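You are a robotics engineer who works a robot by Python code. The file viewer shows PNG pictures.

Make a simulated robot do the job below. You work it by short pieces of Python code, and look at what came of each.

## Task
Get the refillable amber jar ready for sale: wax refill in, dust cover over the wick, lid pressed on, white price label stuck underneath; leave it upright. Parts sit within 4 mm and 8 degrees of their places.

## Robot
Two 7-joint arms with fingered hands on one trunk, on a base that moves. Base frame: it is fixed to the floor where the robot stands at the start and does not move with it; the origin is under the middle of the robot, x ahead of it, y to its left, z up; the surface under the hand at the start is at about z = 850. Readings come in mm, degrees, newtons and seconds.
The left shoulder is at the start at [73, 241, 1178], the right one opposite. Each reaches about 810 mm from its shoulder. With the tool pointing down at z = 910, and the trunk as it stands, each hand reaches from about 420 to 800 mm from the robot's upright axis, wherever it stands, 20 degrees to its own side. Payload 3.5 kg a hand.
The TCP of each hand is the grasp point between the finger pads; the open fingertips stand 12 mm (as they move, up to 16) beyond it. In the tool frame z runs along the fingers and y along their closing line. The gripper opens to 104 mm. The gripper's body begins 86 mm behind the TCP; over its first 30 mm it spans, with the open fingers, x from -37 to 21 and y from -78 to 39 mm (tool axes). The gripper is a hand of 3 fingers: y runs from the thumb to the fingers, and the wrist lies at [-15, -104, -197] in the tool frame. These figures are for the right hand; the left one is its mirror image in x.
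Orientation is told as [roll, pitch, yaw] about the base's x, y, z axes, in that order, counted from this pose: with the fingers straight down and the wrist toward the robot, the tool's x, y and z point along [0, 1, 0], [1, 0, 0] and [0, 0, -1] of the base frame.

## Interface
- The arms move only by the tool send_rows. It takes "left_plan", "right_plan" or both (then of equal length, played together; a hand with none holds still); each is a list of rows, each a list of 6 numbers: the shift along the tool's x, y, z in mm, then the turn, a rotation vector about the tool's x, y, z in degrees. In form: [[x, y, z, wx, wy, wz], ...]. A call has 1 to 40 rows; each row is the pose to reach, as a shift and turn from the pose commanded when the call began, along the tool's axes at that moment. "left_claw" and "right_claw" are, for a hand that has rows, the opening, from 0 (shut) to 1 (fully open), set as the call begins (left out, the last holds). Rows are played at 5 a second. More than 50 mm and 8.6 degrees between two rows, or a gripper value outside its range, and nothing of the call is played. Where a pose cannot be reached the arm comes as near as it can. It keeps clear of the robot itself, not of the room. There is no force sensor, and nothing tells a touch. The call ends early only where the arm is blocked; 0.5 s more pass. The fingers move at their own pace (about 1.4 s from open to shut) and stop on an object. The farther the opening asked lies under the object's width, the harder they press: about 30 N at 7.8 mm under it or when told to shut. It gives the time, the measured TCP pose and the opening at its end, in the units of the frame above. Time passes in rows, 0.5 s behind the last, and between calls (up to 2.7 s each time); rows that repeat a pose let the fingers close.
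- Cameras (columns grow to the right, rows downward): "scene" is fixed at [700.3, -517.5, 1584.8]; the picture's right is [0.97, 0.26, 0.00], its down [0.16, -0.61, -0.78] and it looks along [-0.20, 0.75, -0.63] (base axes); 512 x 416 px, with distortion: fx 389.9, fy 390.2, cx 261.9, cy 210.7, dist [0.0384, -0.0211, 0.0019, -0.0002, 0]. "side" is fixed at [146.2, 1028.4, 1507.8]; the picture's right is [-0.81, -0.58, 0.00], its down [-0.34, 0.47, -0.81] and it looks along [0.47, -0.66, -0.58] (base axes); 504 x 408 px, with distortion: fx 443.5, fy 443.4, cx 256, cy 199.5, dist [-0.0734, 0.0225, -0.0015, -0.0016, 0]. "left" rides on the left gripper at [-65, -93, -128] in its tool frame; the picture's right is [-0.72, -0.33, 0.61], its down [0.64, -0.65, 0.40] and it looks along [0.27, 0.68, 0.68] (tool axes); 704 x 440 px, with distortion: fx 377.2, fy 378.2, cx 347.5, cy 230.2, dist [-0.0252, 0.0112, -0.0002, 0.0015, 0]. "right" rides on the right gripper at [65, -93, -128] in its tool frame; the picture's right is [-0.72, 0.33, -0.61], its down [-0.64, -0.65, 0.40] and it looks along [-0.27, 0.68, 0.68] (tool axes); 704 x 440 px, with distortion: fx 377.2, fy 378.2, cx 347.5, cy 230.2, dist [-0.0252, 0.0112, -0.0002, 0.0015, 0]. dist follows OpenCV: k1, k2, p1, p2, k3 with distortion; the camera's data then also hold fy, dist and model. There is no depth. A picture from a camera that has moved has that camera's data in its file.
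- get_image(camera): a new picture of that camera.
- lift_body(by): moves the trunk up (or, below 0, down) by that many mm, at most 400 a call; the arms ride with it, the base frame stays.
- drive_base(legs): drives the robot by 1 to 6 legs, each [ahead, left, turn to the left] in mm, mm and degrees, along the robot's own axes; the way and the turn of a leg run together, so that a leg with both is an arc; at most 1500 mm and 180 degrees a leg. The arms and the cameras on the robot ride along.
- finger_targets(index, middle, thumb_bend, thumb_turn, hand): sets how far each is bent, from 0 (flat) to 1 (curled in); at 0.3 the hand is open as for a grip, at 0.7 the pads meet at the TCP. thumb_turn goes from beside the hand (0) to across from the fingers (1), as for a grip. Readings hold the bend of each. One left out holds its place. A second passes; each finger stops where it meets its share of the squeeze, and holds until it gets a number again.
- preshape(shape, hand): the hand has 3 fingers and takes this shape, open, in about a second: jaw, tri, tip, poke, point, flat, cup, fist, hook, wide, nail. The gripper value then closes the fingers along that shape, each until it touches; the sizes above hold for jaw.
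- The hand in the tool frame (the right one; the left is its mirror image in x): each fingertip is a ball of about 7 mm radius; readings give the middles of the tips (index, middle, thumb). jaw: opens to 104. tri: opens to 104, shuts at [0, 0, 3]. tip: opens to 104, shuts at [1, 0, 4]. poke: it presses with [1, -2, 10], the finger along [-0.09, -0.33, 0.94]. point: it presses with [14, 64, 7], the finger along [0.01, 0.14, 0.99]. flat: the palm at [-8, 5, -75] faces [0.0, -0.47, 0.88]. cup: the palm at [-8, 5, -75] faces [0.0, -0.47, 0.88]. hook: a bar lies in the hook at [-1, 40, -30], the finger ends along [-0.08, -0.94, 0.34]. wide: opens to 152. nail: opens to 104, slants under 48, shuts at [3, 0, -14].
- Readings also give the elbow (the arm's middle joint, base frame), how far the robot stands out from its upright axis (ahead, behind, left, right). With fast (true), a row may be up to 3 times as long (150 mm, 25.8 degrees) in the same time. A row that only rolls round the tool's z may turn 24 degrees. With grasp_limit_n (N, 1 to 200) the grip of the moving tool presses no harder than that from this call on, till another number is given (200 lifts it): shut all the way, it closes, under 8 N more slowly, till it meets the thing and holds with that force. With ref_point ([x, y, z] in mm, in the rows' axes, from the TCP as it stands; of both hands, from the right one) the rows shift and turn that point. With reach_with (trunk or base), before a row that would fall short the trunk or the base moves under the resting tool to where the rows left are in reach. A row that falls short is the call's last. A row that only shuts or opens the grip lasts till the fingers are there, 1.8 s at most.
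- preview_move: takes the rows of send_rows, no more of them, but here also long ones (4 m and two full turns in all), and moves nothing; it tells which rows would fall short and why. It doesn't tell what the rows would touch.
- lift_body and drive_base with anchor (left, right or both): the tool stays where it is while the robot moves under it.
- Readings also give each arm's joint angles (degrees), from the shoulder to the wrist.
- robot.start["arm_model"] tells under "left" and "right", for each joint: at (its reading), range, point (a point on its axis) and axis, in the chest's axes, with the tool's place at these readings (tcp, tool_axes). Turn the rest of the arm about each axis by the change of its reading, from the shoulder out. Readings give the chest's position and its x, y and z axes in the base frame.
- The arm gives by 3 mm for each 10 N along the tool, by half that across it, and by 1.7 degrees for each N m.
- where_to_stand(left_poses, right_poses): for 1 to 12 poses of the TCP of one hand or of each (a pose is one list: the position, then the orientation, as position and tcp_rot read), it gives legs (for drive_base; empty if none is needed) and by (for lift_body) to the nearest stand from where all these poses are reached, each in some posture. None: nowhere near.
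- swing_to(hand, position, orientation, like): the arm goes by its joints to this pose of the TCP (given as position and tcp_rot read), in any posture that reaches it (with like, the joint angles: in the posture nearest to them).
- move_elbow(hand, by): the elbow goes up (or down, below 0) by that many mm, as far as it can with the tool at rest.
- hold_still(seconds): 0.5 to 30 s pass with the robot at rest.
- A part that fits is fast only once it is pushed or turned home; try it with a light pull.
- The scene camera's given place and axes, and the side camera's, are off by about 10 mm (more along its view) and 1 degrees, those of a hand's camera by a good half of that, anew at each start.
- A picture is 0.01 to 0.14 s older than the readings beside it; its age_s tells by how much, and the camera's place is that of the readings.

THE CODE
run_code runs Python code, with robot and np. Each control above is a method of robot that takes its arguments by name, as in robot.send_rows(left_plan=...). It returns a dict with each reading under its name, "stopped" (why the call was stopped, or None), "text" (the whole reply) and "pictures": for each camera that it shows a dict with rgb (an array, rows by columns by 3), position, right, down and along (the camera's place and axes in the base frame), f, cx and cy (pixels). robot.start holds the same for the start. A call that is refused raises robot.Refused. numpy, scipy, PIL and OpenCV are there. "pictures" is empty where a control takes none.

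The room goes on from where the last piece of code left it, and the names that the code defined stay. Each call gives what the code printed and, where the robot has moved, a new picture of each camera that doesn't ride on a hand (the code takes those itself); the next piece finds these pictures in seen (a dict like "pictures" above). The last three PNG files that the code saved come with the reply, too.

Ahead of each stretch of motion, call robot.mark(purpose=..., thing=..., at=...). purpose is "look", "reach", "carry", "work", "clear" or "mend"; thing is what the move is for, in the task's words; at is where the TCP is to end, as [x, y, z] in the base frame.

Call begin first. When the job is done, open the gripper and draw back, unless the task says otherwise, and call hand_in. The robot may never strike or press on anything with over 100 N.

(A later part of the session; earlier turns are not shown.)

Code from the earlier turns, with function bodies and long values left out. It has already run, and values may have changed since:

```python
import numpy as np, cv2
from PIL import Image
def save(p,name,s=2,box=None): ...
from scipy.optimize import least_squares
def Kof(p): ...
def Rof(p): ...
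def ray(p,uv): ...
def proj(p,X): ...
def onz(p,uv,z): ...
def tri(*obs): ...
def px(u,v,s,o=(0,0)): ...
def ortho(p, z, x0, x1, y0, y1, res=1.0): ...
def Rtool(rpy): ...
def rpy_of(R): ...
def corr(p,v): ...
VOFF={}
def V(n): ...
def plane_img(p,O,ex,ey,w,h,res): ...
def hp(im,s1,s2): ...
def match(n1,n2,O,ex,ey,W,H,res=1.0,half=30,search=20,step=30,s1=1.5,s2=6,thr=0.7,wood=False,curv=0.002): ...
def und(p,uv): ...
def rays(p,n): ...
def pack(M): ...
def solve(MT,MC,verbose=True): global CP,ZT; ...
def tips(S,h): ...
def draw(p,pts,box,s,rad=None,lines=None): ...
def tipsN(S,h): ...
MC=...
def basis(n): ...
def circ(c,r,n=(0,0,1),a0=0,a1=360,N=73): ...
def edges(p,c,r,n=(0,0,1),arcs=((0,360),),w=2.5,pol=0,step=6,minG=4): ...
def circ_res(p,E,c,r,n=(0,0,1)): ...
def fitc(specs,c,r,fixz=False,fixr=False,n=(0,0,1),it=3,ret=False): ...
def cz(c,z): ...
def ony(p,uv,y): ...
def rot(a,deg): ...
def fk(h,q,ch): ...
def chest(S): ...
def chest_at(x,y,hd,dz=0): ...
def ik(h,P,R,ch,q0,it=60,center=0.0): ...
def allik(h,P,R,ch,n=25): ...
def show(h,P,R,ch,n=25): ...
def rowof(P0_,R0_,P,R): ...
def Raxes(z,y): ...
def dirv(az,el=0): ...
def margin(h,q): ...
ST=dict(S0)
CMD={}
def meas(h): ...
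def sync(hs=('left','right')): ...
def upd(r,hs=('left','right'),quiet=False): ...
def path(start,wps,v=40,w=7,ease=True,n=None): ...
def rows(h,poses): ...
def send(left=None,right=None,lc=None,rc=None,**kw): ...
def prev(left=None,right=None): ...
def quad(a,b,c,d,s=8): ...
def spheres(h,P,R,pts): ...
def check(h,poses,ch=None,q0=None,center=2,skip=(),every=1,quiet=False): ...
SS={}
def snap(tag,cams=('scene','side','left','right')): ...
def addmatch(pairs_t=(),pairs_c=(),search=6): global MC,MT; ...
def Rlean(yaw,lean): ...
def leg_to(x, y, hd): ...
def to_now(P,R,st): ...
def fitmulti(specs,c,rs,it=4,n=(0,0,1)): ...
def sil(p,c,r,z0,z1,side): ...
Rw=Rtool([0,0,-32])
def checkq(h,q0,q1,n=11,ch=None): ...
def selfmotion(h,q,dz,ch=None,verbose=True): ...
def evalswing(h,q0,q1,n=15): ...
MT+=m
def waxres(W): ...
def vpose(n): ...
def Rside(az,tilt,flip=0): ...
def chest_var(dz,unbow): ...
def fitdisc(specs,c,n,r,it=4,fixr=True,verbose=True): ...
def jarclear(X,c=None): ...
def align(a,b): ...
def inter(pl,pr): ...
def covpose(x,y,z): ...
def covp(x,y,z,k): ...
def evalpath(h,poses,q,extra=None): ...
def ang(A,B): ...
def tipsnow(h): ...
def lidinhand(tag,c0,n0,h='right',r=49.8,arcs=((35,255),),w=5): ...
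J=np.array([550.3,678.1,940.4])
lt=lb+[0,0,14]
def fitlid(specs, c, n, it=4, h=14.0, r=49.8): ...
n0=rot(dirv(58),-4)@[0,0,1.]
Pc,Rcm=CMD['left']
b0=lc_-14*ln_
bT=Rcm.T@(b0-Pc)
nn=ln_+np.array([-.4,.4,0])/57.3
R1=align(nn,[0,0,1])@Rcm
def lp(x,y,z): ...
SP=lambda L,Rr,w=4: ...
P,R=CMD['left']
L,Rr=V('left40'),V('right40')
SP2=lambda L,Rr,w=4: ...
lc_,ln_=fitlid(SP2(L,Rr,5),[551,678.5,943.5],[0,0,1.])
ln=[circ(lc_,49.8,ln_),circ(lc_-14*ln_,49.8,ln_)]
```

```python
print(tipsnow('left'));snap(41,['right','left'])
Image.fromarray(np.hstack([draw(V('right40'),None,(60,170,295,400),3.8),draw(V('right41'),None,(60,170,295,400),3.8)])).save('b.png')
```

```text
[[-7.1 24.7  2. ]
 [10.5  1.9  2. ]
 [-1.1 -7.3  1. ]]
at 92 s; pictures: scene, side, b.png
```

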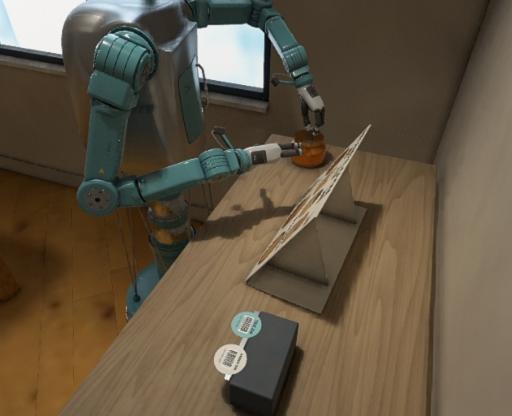

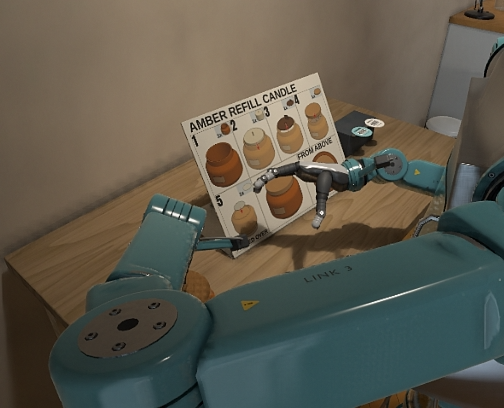

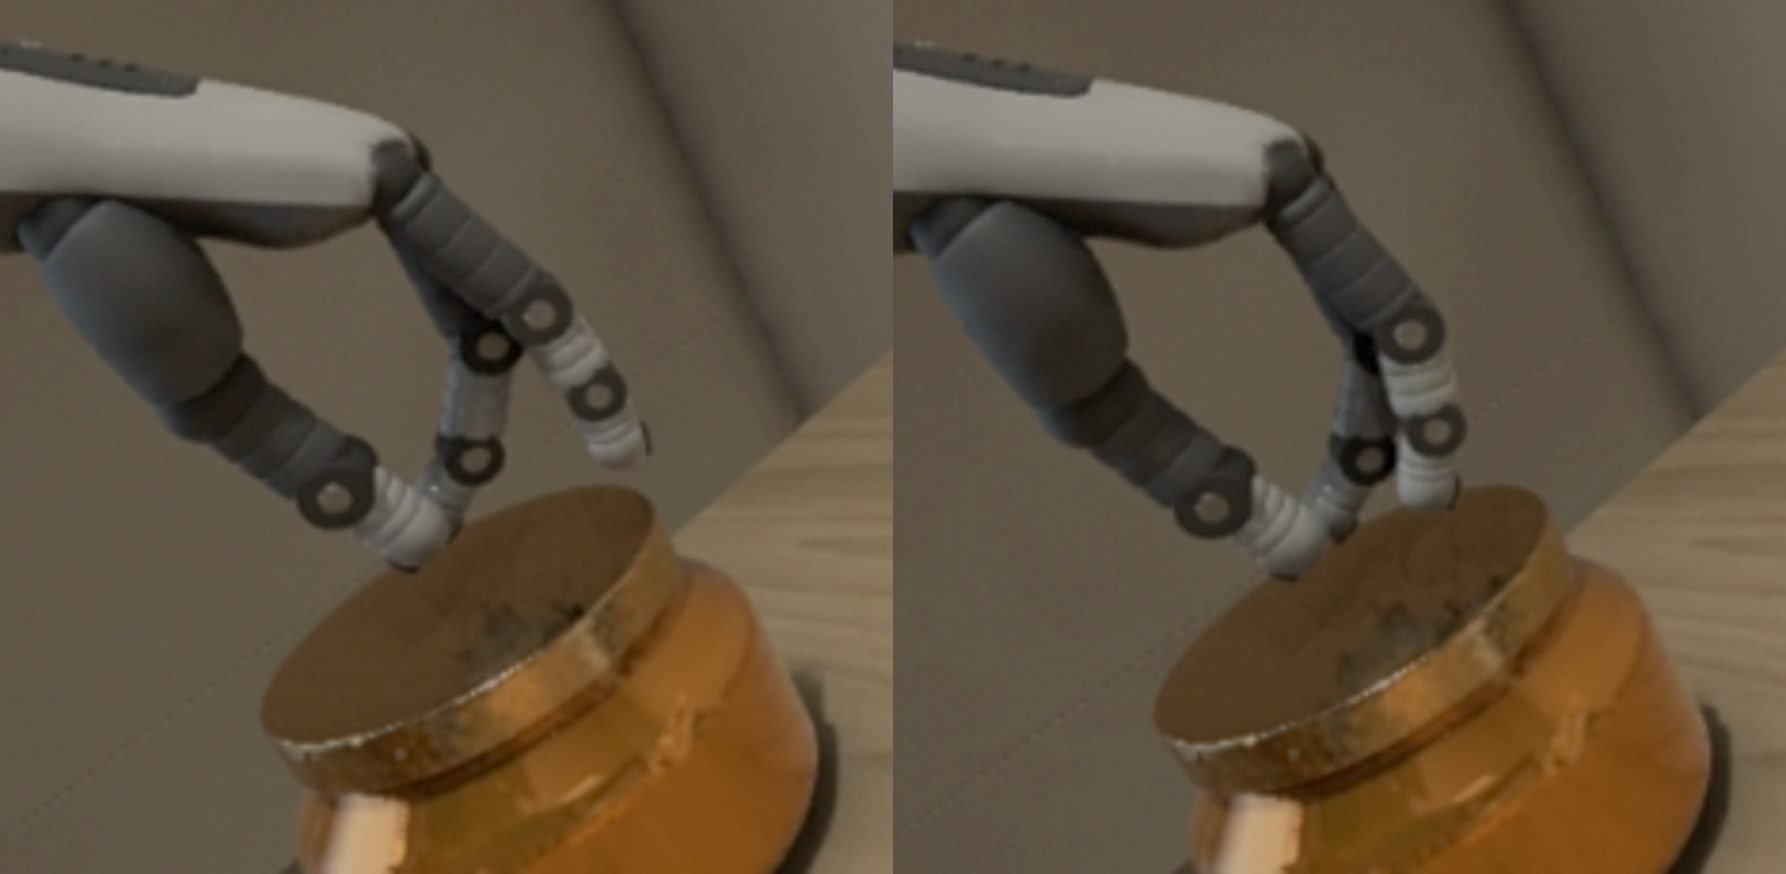

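```python
import inspect
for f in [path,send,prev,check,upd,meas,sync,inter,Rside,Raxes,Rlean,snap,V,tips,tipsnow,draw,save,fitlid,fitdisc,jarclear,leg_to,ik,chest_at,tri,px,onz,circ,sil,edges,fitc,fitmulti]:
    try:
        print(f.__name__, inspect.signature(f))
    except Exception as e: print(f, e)
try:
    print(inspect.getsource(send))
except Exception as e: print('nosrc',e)
print(CMD)
print({k:v for k,v in ST.items() if k not in('pictures','text')})
```

```text
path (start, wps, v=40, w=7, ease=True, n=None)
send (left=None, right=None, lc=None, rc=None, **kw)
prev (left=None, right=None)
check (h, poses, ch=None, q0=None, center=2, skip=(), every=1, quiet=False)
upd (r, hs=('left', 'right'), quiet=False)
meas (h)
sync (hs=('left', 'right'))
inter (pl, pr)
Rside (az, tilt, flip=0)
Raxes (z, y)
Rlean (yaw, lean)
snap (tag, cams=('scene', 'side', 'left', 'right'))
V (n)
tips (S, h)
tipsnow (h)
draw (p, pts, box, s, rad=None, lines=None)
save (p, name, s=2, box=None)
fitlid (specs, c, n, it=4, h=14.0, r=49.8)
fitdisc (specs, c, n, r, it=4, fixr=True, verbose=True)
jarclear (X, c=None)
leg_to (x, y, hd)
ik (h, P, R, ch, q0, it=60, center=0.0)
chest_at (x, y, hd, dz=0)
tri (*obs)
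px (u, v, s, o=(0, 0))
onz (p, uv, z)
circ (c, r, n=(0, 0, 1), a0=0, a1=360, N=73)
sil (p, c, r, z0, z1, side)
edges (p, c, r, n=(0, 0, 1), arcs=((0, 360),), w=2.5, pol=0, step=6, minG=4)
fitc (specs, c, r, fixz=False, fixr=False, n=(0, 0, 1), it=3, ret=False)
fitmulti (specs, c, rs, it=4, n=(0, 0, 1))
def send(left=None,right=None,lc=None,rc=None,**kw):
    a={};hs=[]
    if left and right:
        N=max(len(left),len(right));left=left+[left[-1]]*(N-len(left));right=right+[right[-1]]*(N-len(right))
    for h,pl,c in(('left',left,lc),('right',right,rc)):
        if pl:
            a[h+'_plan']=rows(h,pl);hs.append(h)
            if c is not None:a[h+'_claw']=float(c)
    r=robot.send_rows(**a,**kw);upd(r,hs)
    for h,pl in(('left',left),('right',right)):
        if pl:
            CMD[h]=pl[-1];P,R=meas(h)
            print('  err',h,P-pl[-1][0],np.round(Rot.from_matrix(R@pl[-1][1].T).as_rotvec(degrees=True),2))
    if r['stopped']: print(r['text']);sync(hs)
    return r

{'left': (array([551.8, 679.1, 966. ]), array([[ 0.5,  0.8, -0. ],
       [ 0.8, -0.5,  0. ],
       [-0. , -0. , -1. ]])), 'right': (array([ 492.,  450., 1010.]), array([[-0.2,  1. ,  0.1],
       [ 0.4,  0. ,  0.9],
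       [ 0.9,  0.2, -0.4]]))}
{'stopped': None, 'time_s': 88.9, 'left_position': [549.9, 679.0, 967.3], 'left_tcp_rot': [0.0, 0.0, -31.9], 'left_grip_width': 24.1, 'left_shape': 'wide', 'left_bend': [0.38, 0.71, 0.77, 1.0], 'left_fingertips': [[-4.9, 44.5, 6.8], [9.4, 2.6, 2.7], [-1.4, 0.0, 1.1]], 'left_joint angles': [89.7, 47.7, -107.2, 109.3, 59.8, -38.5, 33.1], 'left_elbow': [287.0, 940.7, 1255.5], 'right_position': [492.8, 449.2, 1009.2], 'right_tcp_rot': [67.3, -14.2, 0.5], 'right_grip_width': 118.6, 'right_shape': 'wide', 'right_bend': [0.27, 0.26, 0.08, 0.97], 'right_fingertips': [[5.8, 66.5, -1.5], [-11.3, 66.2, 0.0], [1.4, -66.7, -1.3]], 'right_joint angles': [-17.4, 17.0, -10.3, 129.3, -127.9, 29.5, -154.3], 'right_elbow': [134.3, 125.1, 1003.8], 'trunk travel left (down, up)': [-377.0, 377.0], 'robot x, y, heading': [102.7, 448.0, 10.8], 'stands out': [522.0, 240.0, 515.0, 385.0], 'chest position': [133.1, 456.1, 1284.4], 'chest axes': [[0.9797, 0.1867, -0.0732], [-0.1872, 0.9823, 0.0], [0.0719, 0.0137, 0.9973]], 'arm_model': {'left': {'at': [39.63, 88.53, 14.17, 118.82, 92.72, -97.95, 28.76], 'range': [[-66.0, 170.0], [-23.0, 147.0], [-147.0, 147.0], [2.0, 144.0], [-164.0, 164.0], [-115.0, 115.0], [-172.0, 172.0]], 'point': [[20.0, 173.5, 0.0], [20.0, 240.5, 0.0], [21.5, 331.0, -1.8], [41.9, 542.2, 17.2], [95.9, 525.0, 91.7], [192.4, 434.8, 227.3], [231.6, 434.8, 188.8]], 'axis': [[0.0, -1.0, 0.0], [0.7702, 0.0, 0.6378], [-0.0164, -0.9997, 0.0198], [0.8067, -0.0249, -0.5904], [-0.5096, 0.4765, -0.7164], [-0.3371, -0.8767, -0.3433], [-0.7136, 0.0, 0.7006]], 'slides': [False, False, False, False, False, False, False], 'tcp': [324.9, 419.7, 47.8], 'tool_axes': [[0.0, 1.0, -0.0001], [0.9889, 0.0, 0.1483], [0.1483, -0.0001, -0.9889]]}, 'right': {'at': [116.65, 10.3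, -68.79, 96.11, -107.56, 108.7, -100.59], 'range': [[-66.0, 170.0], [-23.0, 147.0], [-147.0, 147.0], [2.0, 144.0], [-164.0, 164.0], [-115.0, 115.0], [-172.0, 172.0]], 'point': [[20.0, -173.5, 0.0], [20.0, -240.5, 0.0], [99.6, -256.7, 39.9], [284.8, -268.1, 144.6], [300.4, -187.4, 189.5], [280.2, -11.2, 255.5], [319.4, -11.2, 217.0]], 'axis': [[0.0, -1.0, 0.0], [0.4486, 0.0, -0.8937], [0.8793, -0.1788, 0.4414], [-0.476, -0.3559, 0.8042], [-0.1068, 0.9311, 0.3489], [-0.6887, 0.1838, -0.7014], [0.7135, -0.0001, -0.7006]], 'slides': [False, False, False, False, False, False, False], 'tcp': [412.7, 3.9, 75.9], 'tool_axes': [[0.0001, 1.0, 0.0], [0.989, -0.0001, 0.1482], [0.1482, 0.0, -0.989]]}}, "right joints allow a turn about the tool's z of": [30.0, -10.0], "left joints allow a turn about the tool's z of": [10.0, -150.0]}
at 92 s; pictures: none, as the robot has not moved
```

```python
snap(42)
save(SS[42]['right'],'a.png',2)
save(SS[42]['left'],'b.png',2)
save(SS[42]['side'],'c.png',2)
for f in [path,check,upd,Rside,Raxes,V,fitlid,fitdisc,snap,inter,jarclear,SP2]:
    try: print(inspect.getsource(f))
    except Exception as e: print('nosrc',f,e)
```

```text
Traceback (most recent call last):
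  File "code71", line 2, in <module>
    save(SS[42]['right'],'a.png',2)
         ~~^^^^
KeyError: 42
at 92 s; pictures: none, as the robot has not moved
```

```python
save(V('right42'),'a.png',2)
save(V('left42'),'b.png',2)
save(V('side42'),'c.png',2)
print(tipsnow('left'))
```

```text
[[-7.1 24.7  2. ]
 [10.5  1.9  2. ]
 [-1.1 -7.3  1. ]]
at 92 s; pictures: scene, side, a.png, b.png, c.png
```

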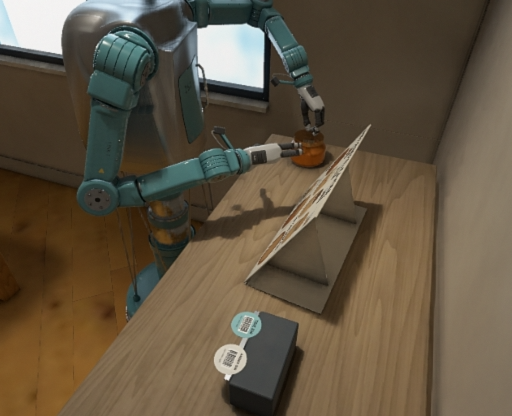

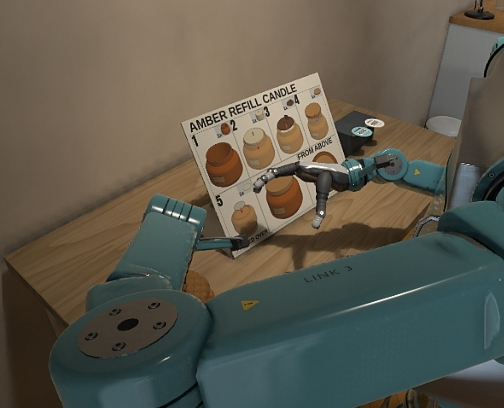

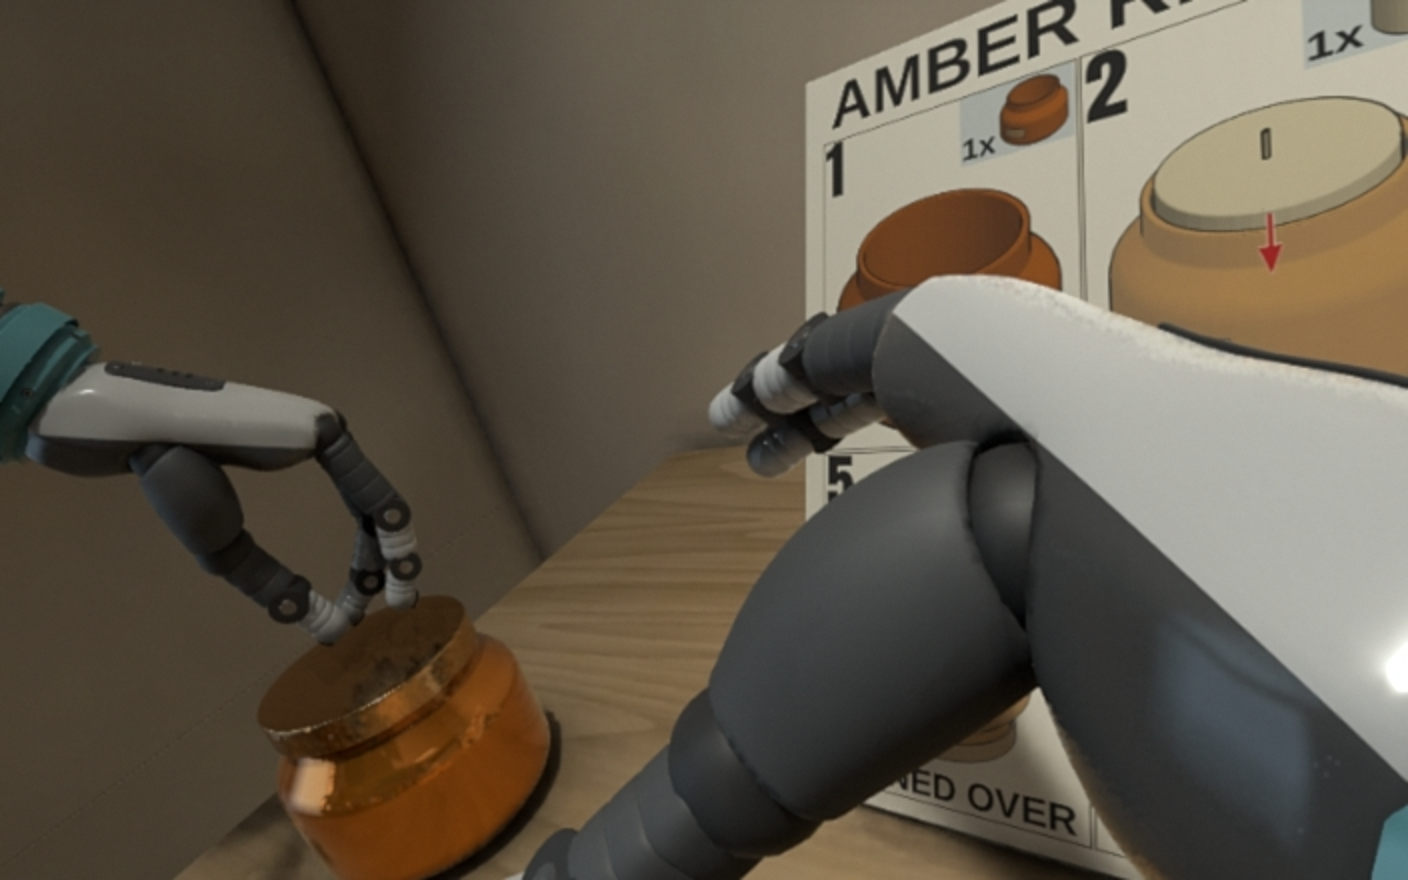

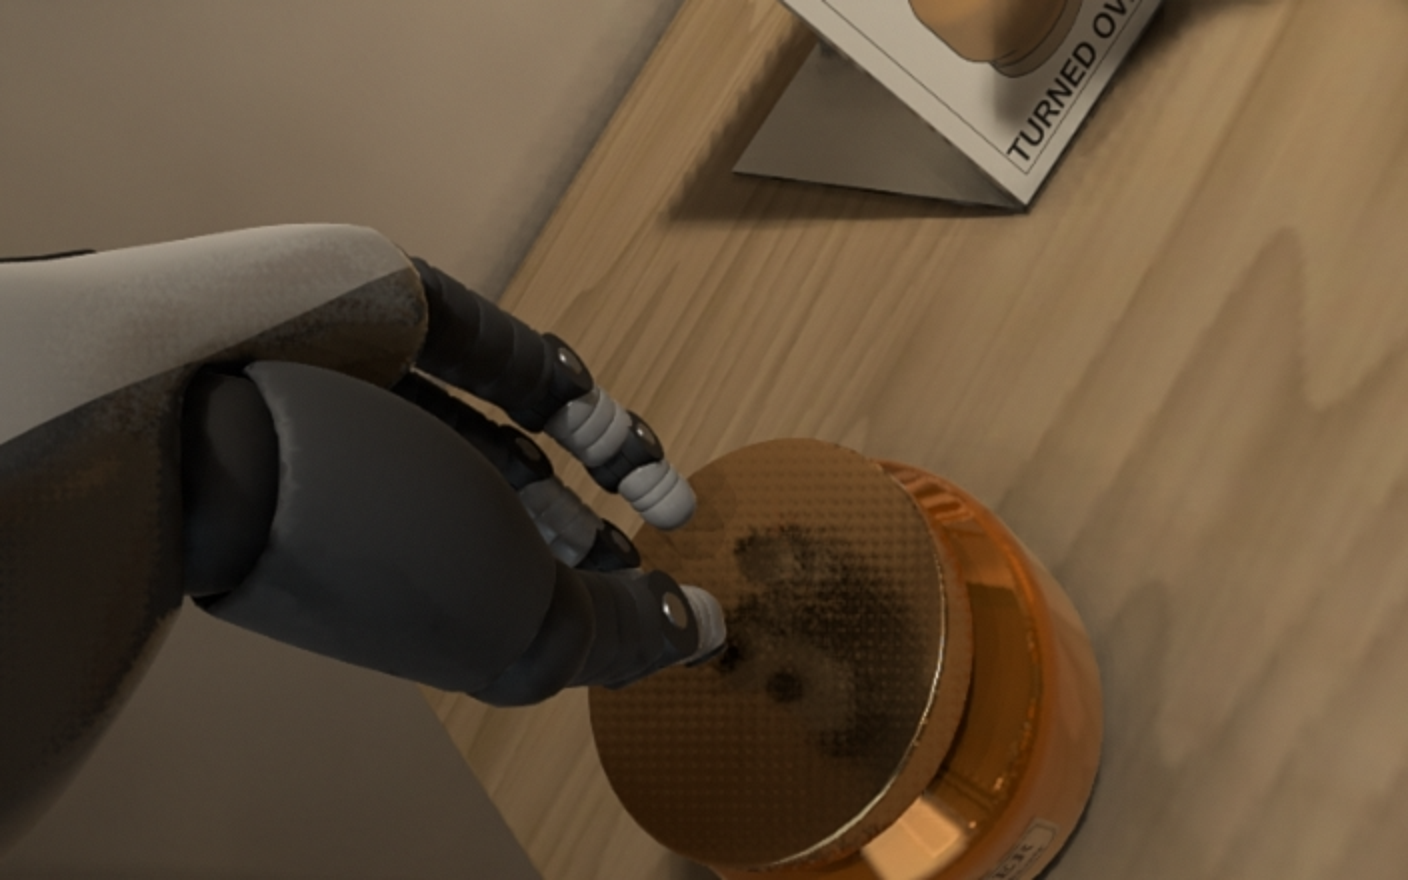

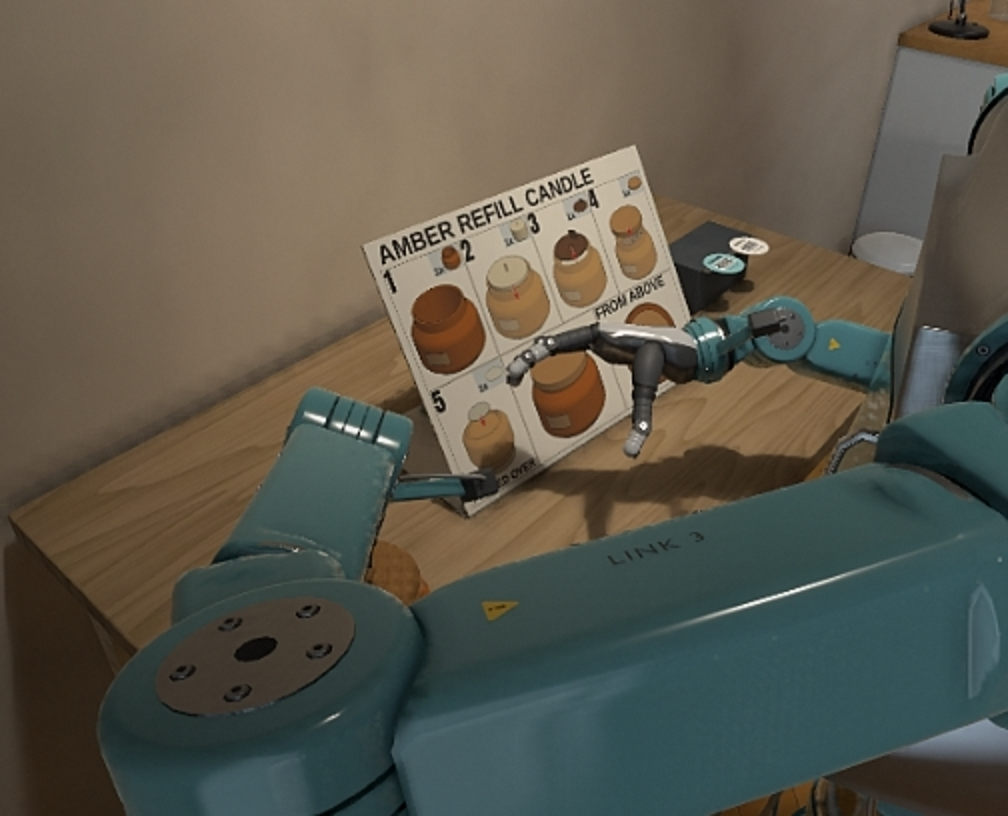

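```python
Lc=np.array([549.9,678.7,943.7])
Pp=cz(Lc,944)-3*Rw[:,1]
robot.mark(purpose='work',thing='lid',at=Pp.tolist())
pl=[(cz(Pp,z),Rw) for z in (960,955,952,949,946,944,944)]
send(left=pl)
snap(43)
print(tipsnow('left'))
a=V('right42');b=V('right43')
box=(110,270,300,440)
Image.fromarray(np.hstack([draw(a,None,box,4),draw(b,None,box,4)])).save('a.png')
save(V('left43'),'b.png',2)
```

```text
t 93.5 stopped None base [102.7, 448.0, 10.8] chest [133.3, 456.1, 1284.3]
  left [551.4, 677.3, 955.4] [-0.1, -0.8, -32.0] w 0.0 tips [[-5.8, 6.5, 4.3], [11.3, 0.1, 1.7], [0.6, 2.0, 1.1]] q [87.2, 47.6, -106.9, 108.3, 56.8, -36.6, 34.1] elb [286.8, 939.8, 1246.5]
  err left [ 4.  -3.  11.4] [-0.5 -0.6 -0. ]
[[-6.7  4.9  2. ]
 [10.7 -1.2  0. ]
 [ 0.1  0.7 -1. ]]
at 94 s; pictures: scene, side, a.png, b.png
```

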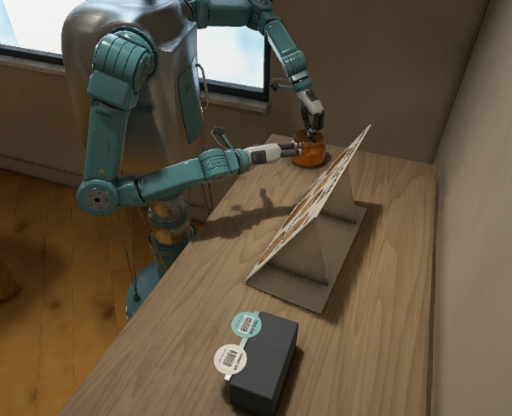

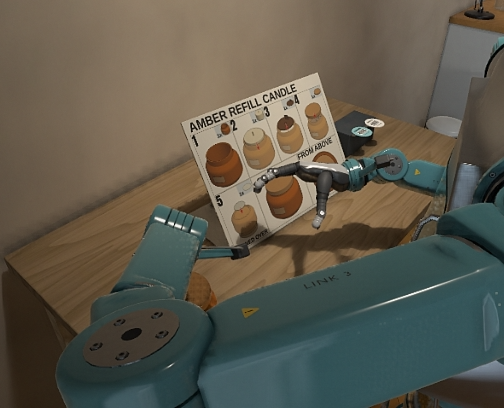

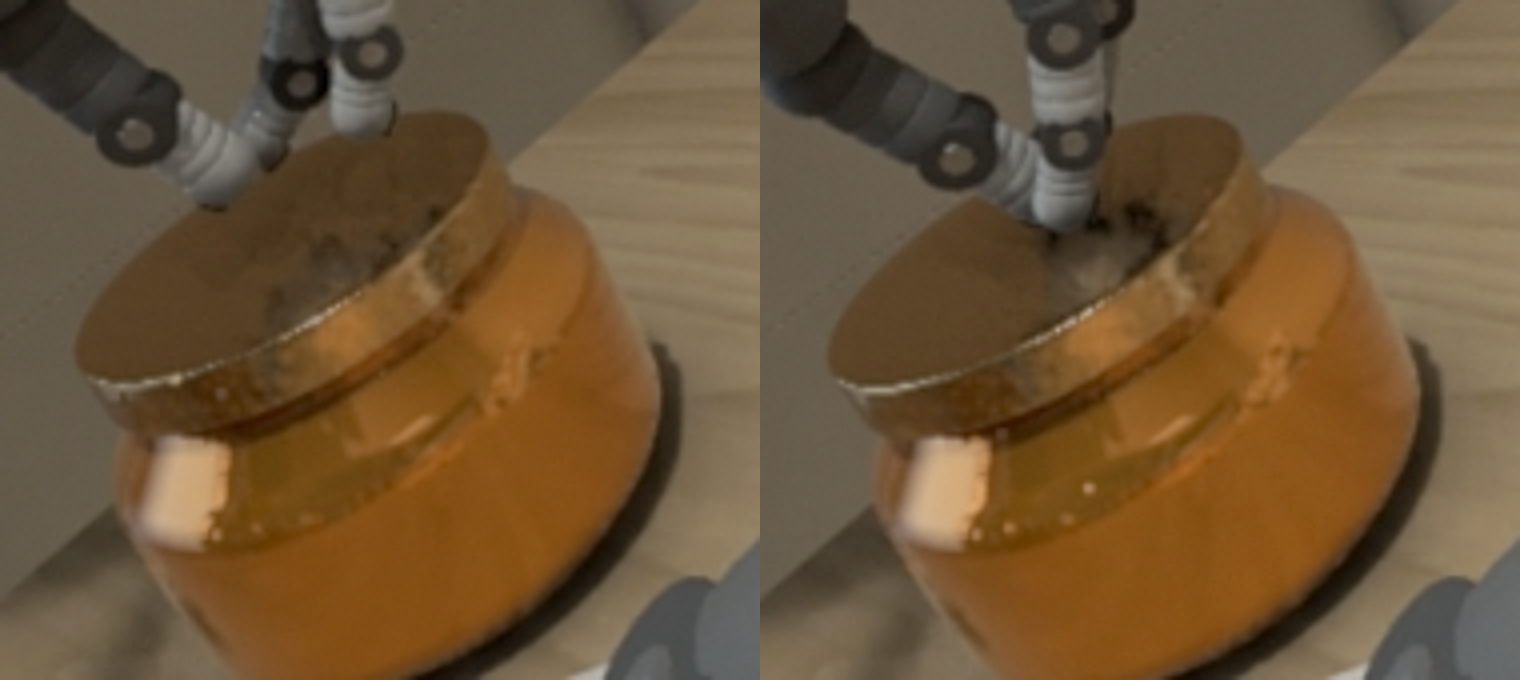

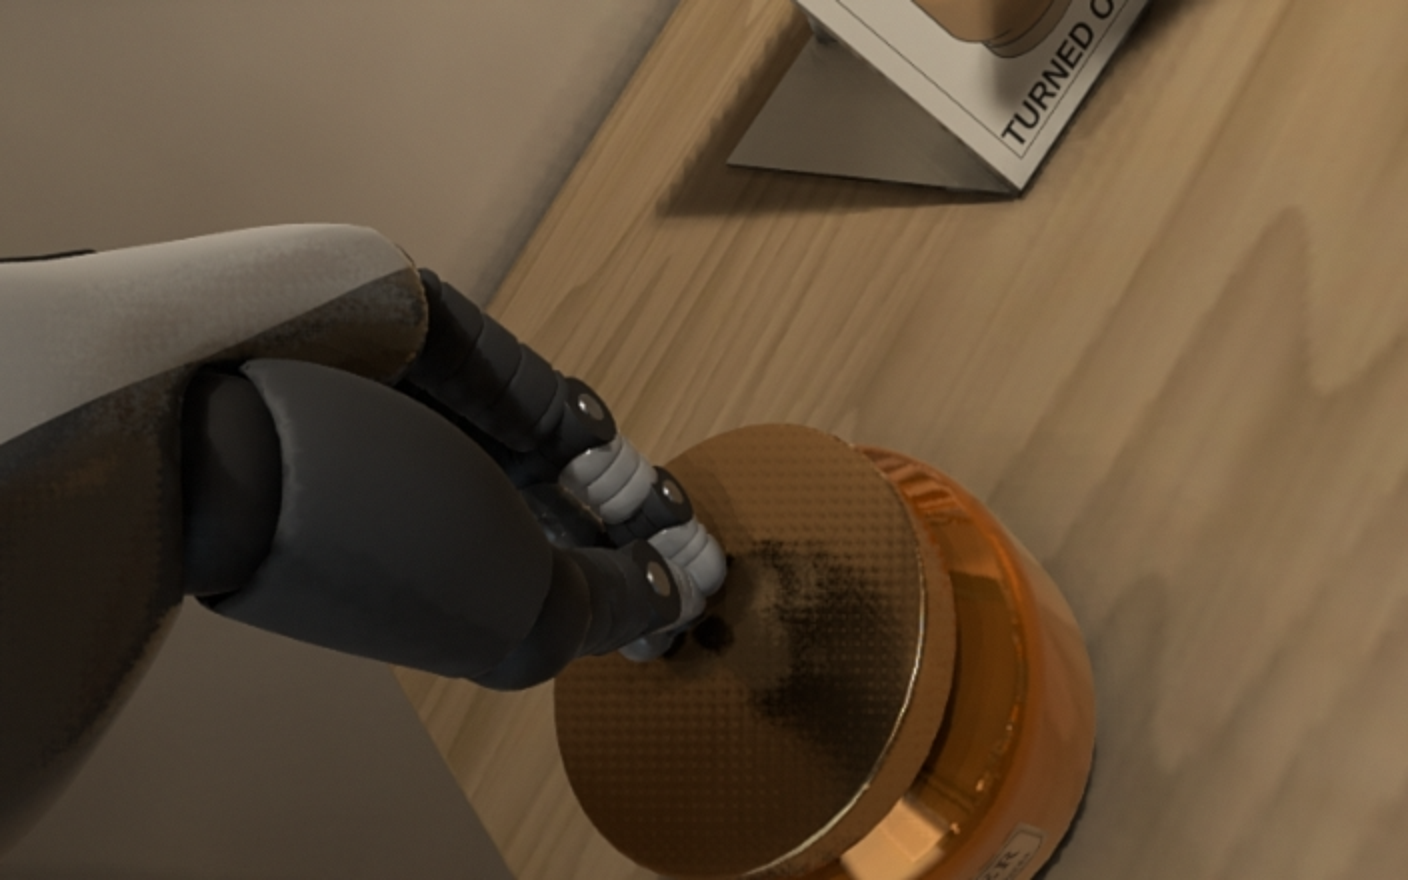

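```python
for t in ('42','43'):
    L=V('left'+t);Rr=V('right'+t)
    c,n=fitlid(SP2(L,Rr),Lc,[0,0,1])
    globals()['c'+t]=c;globals()['n'+t]=n
box=(110,270,300,440)
ims=[]
for t in ('42','43'):
    c=globals()['c'+t];n=globals()['n'+t]
    ims.append(draw(V('right'+t),None,box,4,lines=[circ(c,49.8,n),circ(c-14*n,49.8,n),circ(cz(J,903),60),circ(cz(J,868),60)]))
Image.fromarray(np.hstack(ims)).save('a.png')
# difference image
A=V('right42')['rgb'].astype(float);B=V('right43')['rgb'].astype(float)
D=np.clip(128+3*(B-A),0,255).astype(np.uint8)
save(D,'b.png',5,box)
print(Rr['position'],Rr['right'],Rr['down'],Rr['along'])
```

```text
top [549.59, 678.27, 944.16] tilt [0.44, 0.11] bottom [549.49, 678.24, 930.16] [20, 24, 40, 34] med 0.28
top [547.15, 678.56, 944.5] tilt [-0.15, 0.65] bottom [547.18, 678.4, 930.5] [10, 19, 34, 30] med 0.33
[ 379.1  350.  1092.4] [ 0.4 -0.8 -0.3] [-0.4  0.1 -0.9] [ 0.8  0.5 -0.3]
at 94 s; pictures: a.png, b.png
```

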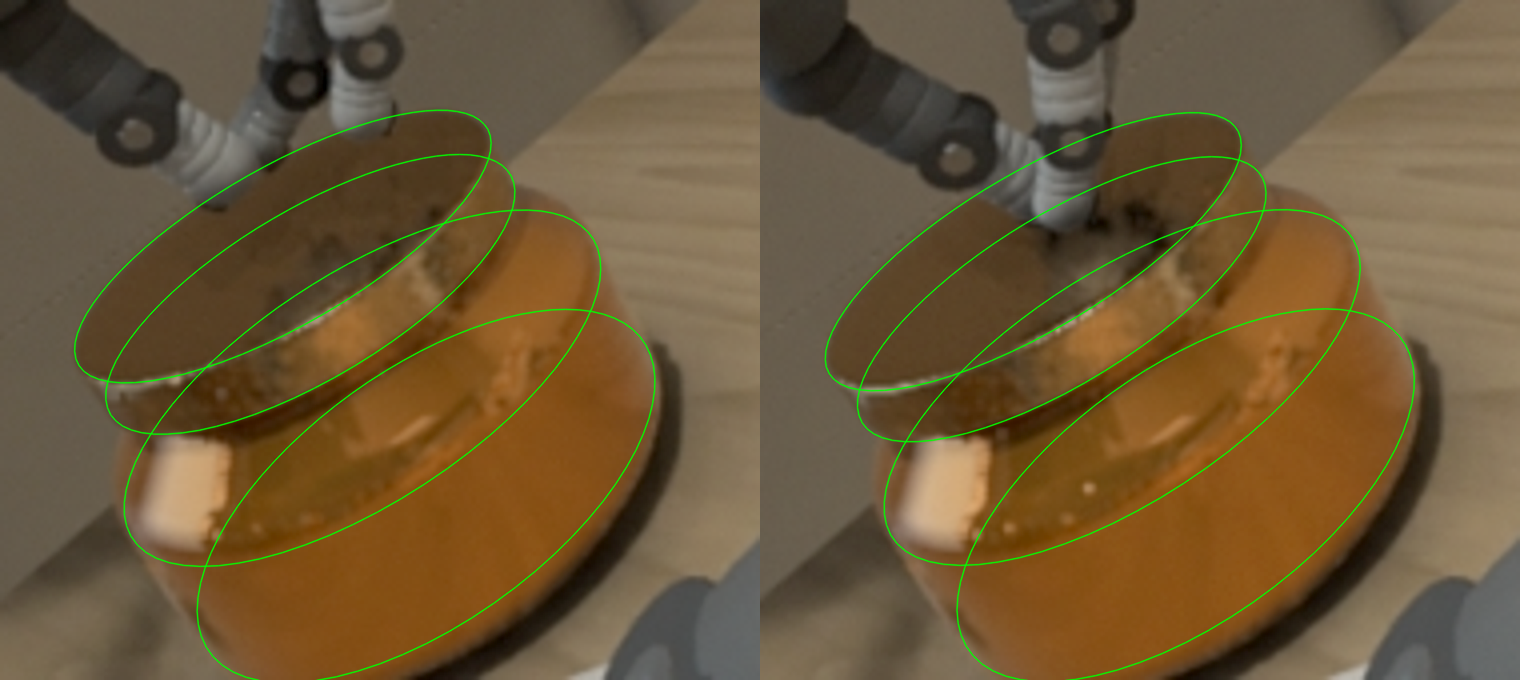

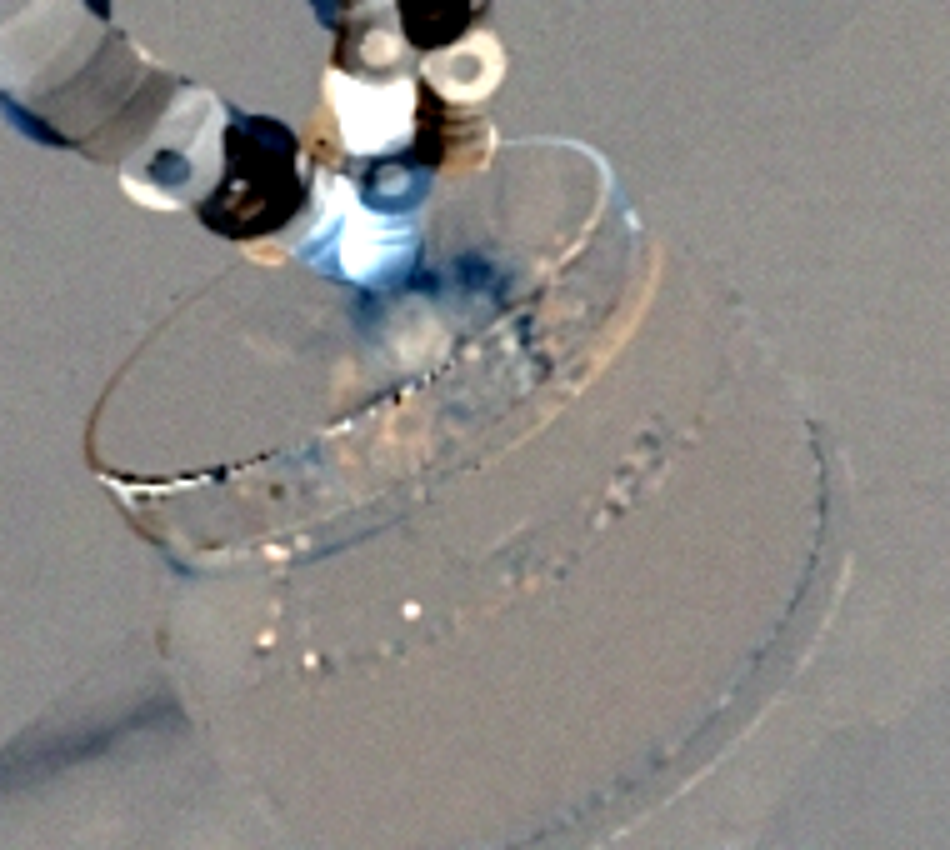

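```python
from scipy.ndimage import map_coordinates, gaussian_filter
def latprof(p,c,z0,z1,span=(40,70)):
    # intensity gradient along lateral direction in the plane through the axis, facing the camera
    d=c[:2]-p['position'][:2];D=np.linalg.norm(d);d=d/D;l=np.array([-d[1],d[0],0])
    img=gaussian_filter(p['rgb'].astype(float),(0.5,0.5,0));out=[]
    for sg in(1,-1):
        s=np.arange(span[0],span[1],0.1);acc=0
        for z in np.linspace(z0,z1,12):
            X=cz(c,z)+sg*s[:,None]*l;uv=proj(p,X)
            acc=acc+np.stack([map_coordinates(img[...,k],[uv[:,1],uv[:,0]],order=3) for k in range(3)],1)
        g=np.linalg.norm(np.gradient(acc/12,axis=0),axis=1)*10;i=g.argmax();out.append((round(s[i],1),round(g[i],1)))
    return out,l
for t in('42','43'):
    p=V('right'+t)
    print(t,'body',latprof(p,J,872,900,(55,68)),'lid',latprof(p,J,932,942,(45,56)))
box=(130,280,300,440)
save(np.hstack([draw(V('right42'),None,box,4),draw(V('right43'),None,box,4)]),'a.png',1)
box=(270,200,570,440)
save(np.hstack([draw(V('left42'),None,box,2.5),draw(V('left43'),None,box,2.5)]),'b.png',1)
```

```text
42 body ([(np.float64(61.5), np.float64(24.3)), (np.float64(60.1), np.float64(13.8))], array([-0.9,  0.5,  0. ])) lid ([(np.float64(51.5), np.float64(14.1)), (np.float64(48.9), np.float64(14.5))], array([-0.9,  0.5,  0. ]))
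43 body ([(np.float64(61.7), np.float64(30.6)), (np.float64(60.2), np.float64(15.4))], array([-0.9,  0.5,  0. ])) lid ([(np.float64(50.5), np.float64(11.4)), (np.float64(47.1), np.float64(14.5))], array([-0.9,  0.5,  0. ]))
at 94 s; pictures: a.png, b.png
```

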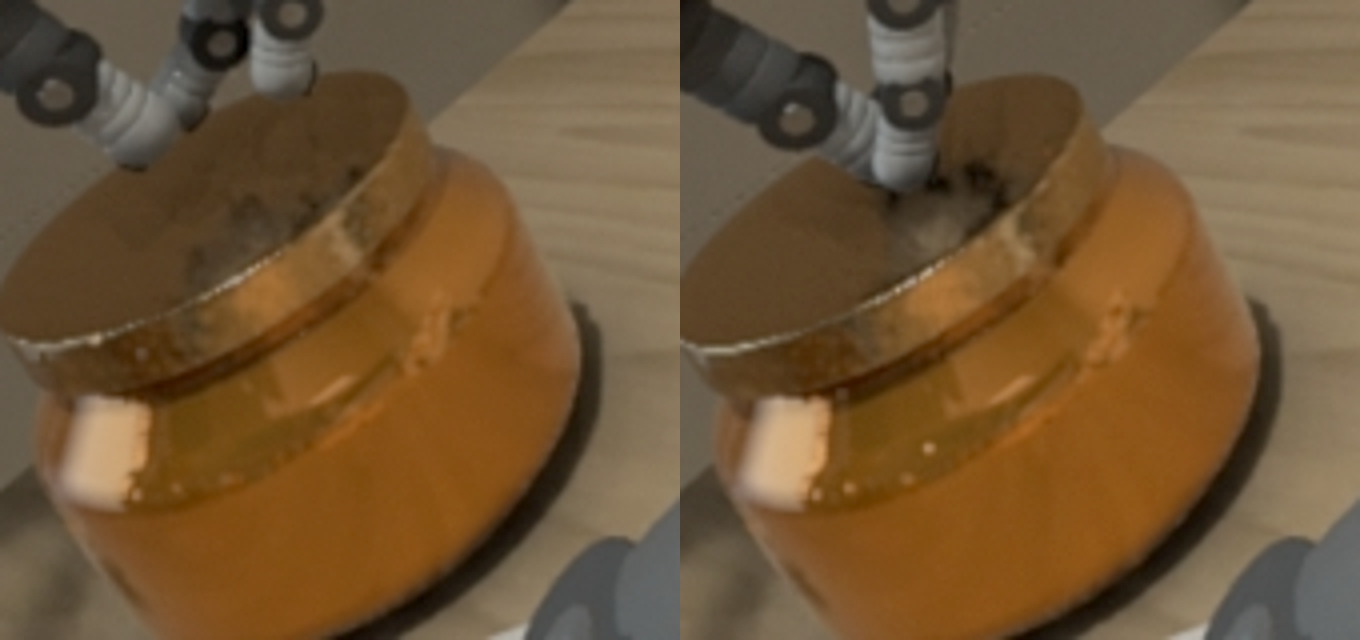

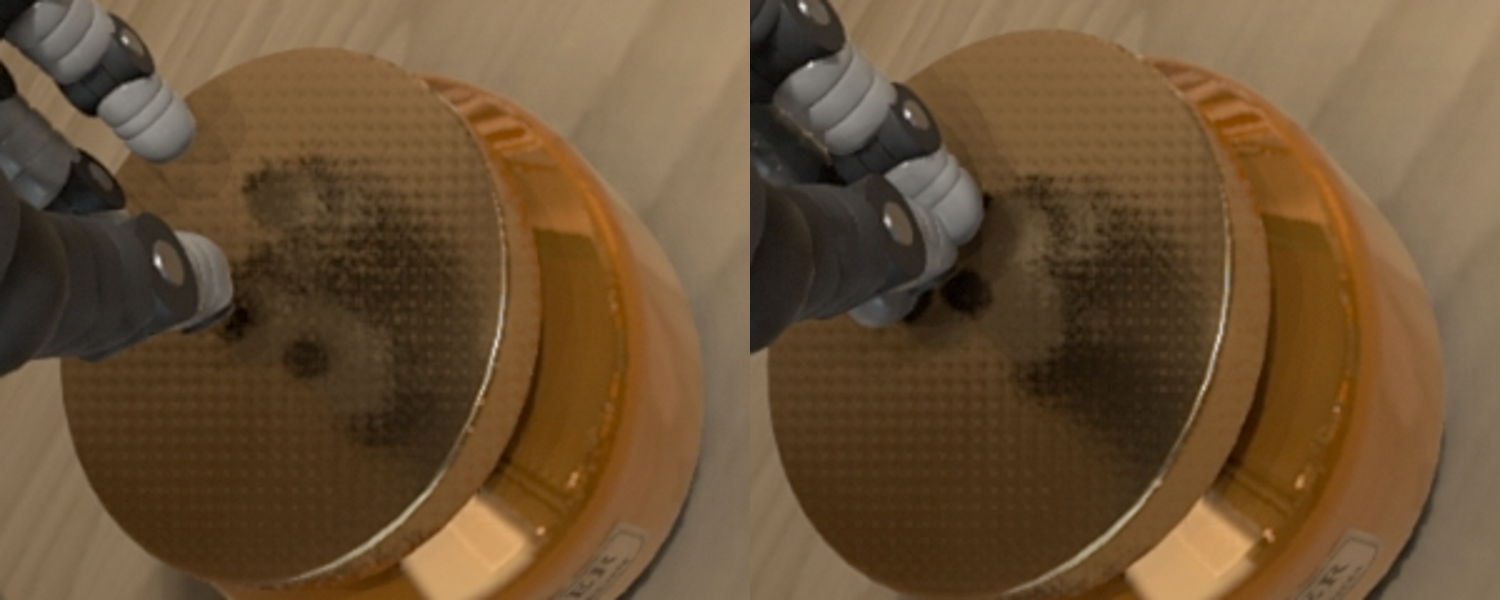

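```python
P0=CMD['left'][0].copy()
P1=np.array([552.6,677.0,940.5])
robot.mark(purpose='work',thing='lid',at=P1.tolist())
pl=[(P0+(P1-P0)*np.array([a,a,b]),Rw) for a,b in ((.5,0),(1,.3),(1,.7),(1,1))]
send(left=pl)
snap(44)
def lidoff(t):
    p=V('right'+t);return latprof(p,J,872,900,(55,68))[0],latprof(p,J,932,942,(44,57))[0]
for t in('42','43','44'): print(t,lidoff(t))
c44,n44=fitlid(SP2(V('left44'),V('right44')),Lc,[0,0,1])
box=(110,270,300,440)
A=V('right42')['rgb'].astype(float);B=V('right44')['rgb'].astype(float);C=V('right43')['rgb'].astype(float)
f=lambda D:np.array(Image.fromarray(np.clip(128+3*D,0,255).astype(np.uint8)).crop(box).resize((760,680),Image.BICUBIC))
save(np.hstack([f(B-A),f(B-C)]),'a.png',1)
save(draw(V('right44'),None,box,5),'b.png',1)
```

```text
t 94.6 stopped None base [102.7, 448.0, 10.8] chest [132.1, 455.8, 1284.6]
  left [553.5, 676.2, 953.7] [-0.3, -1.0, -31.9] w 0.0 tips [[-6.1, 3.8, 1.9], [11.3, 0.9, 1.7], [1.5, 2.2, 0.6]] q [87.0, 46.8, -106.8, 107.2, 57.5, -36.2, 33.5] elb [288.6, 936.3, 1247.2]
  err left [ 0.9 -0.8 13.2] [-0.8 -0.7  0.1]
42 ([(np.float64(61.5), np.float64(24.3)), (np.float64(60.1), np.float64(13.8))], [(np.float64(51.5), np.float64(14.1)), (np.float64(48.9), np.float64(14.5))])
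43 ([(np.float64(61.7), np.float64(30.6)), (np.float64(60.2), np.float64(15.4))], [(np.float64(50.5), np.float64(11.4)), (np.float64(47.1), np.float64(14.5))])
44 ([(np.float64(61.2), np.float64(24.5)), (np.float64(60.9), np.float64(14.4))], [(np.float64(48.1), np.float64(14.9)), (np.float64(47.8), np.float64(16.1))])
top [548.63, 681.07, 942.67] tilt [-0.48, 0.1] bottom [548.75, 681.04, 928.67] [19, 25, 36, 30] med 0.45
at 95 s; pictures: scene, side, a.png, b.png
```

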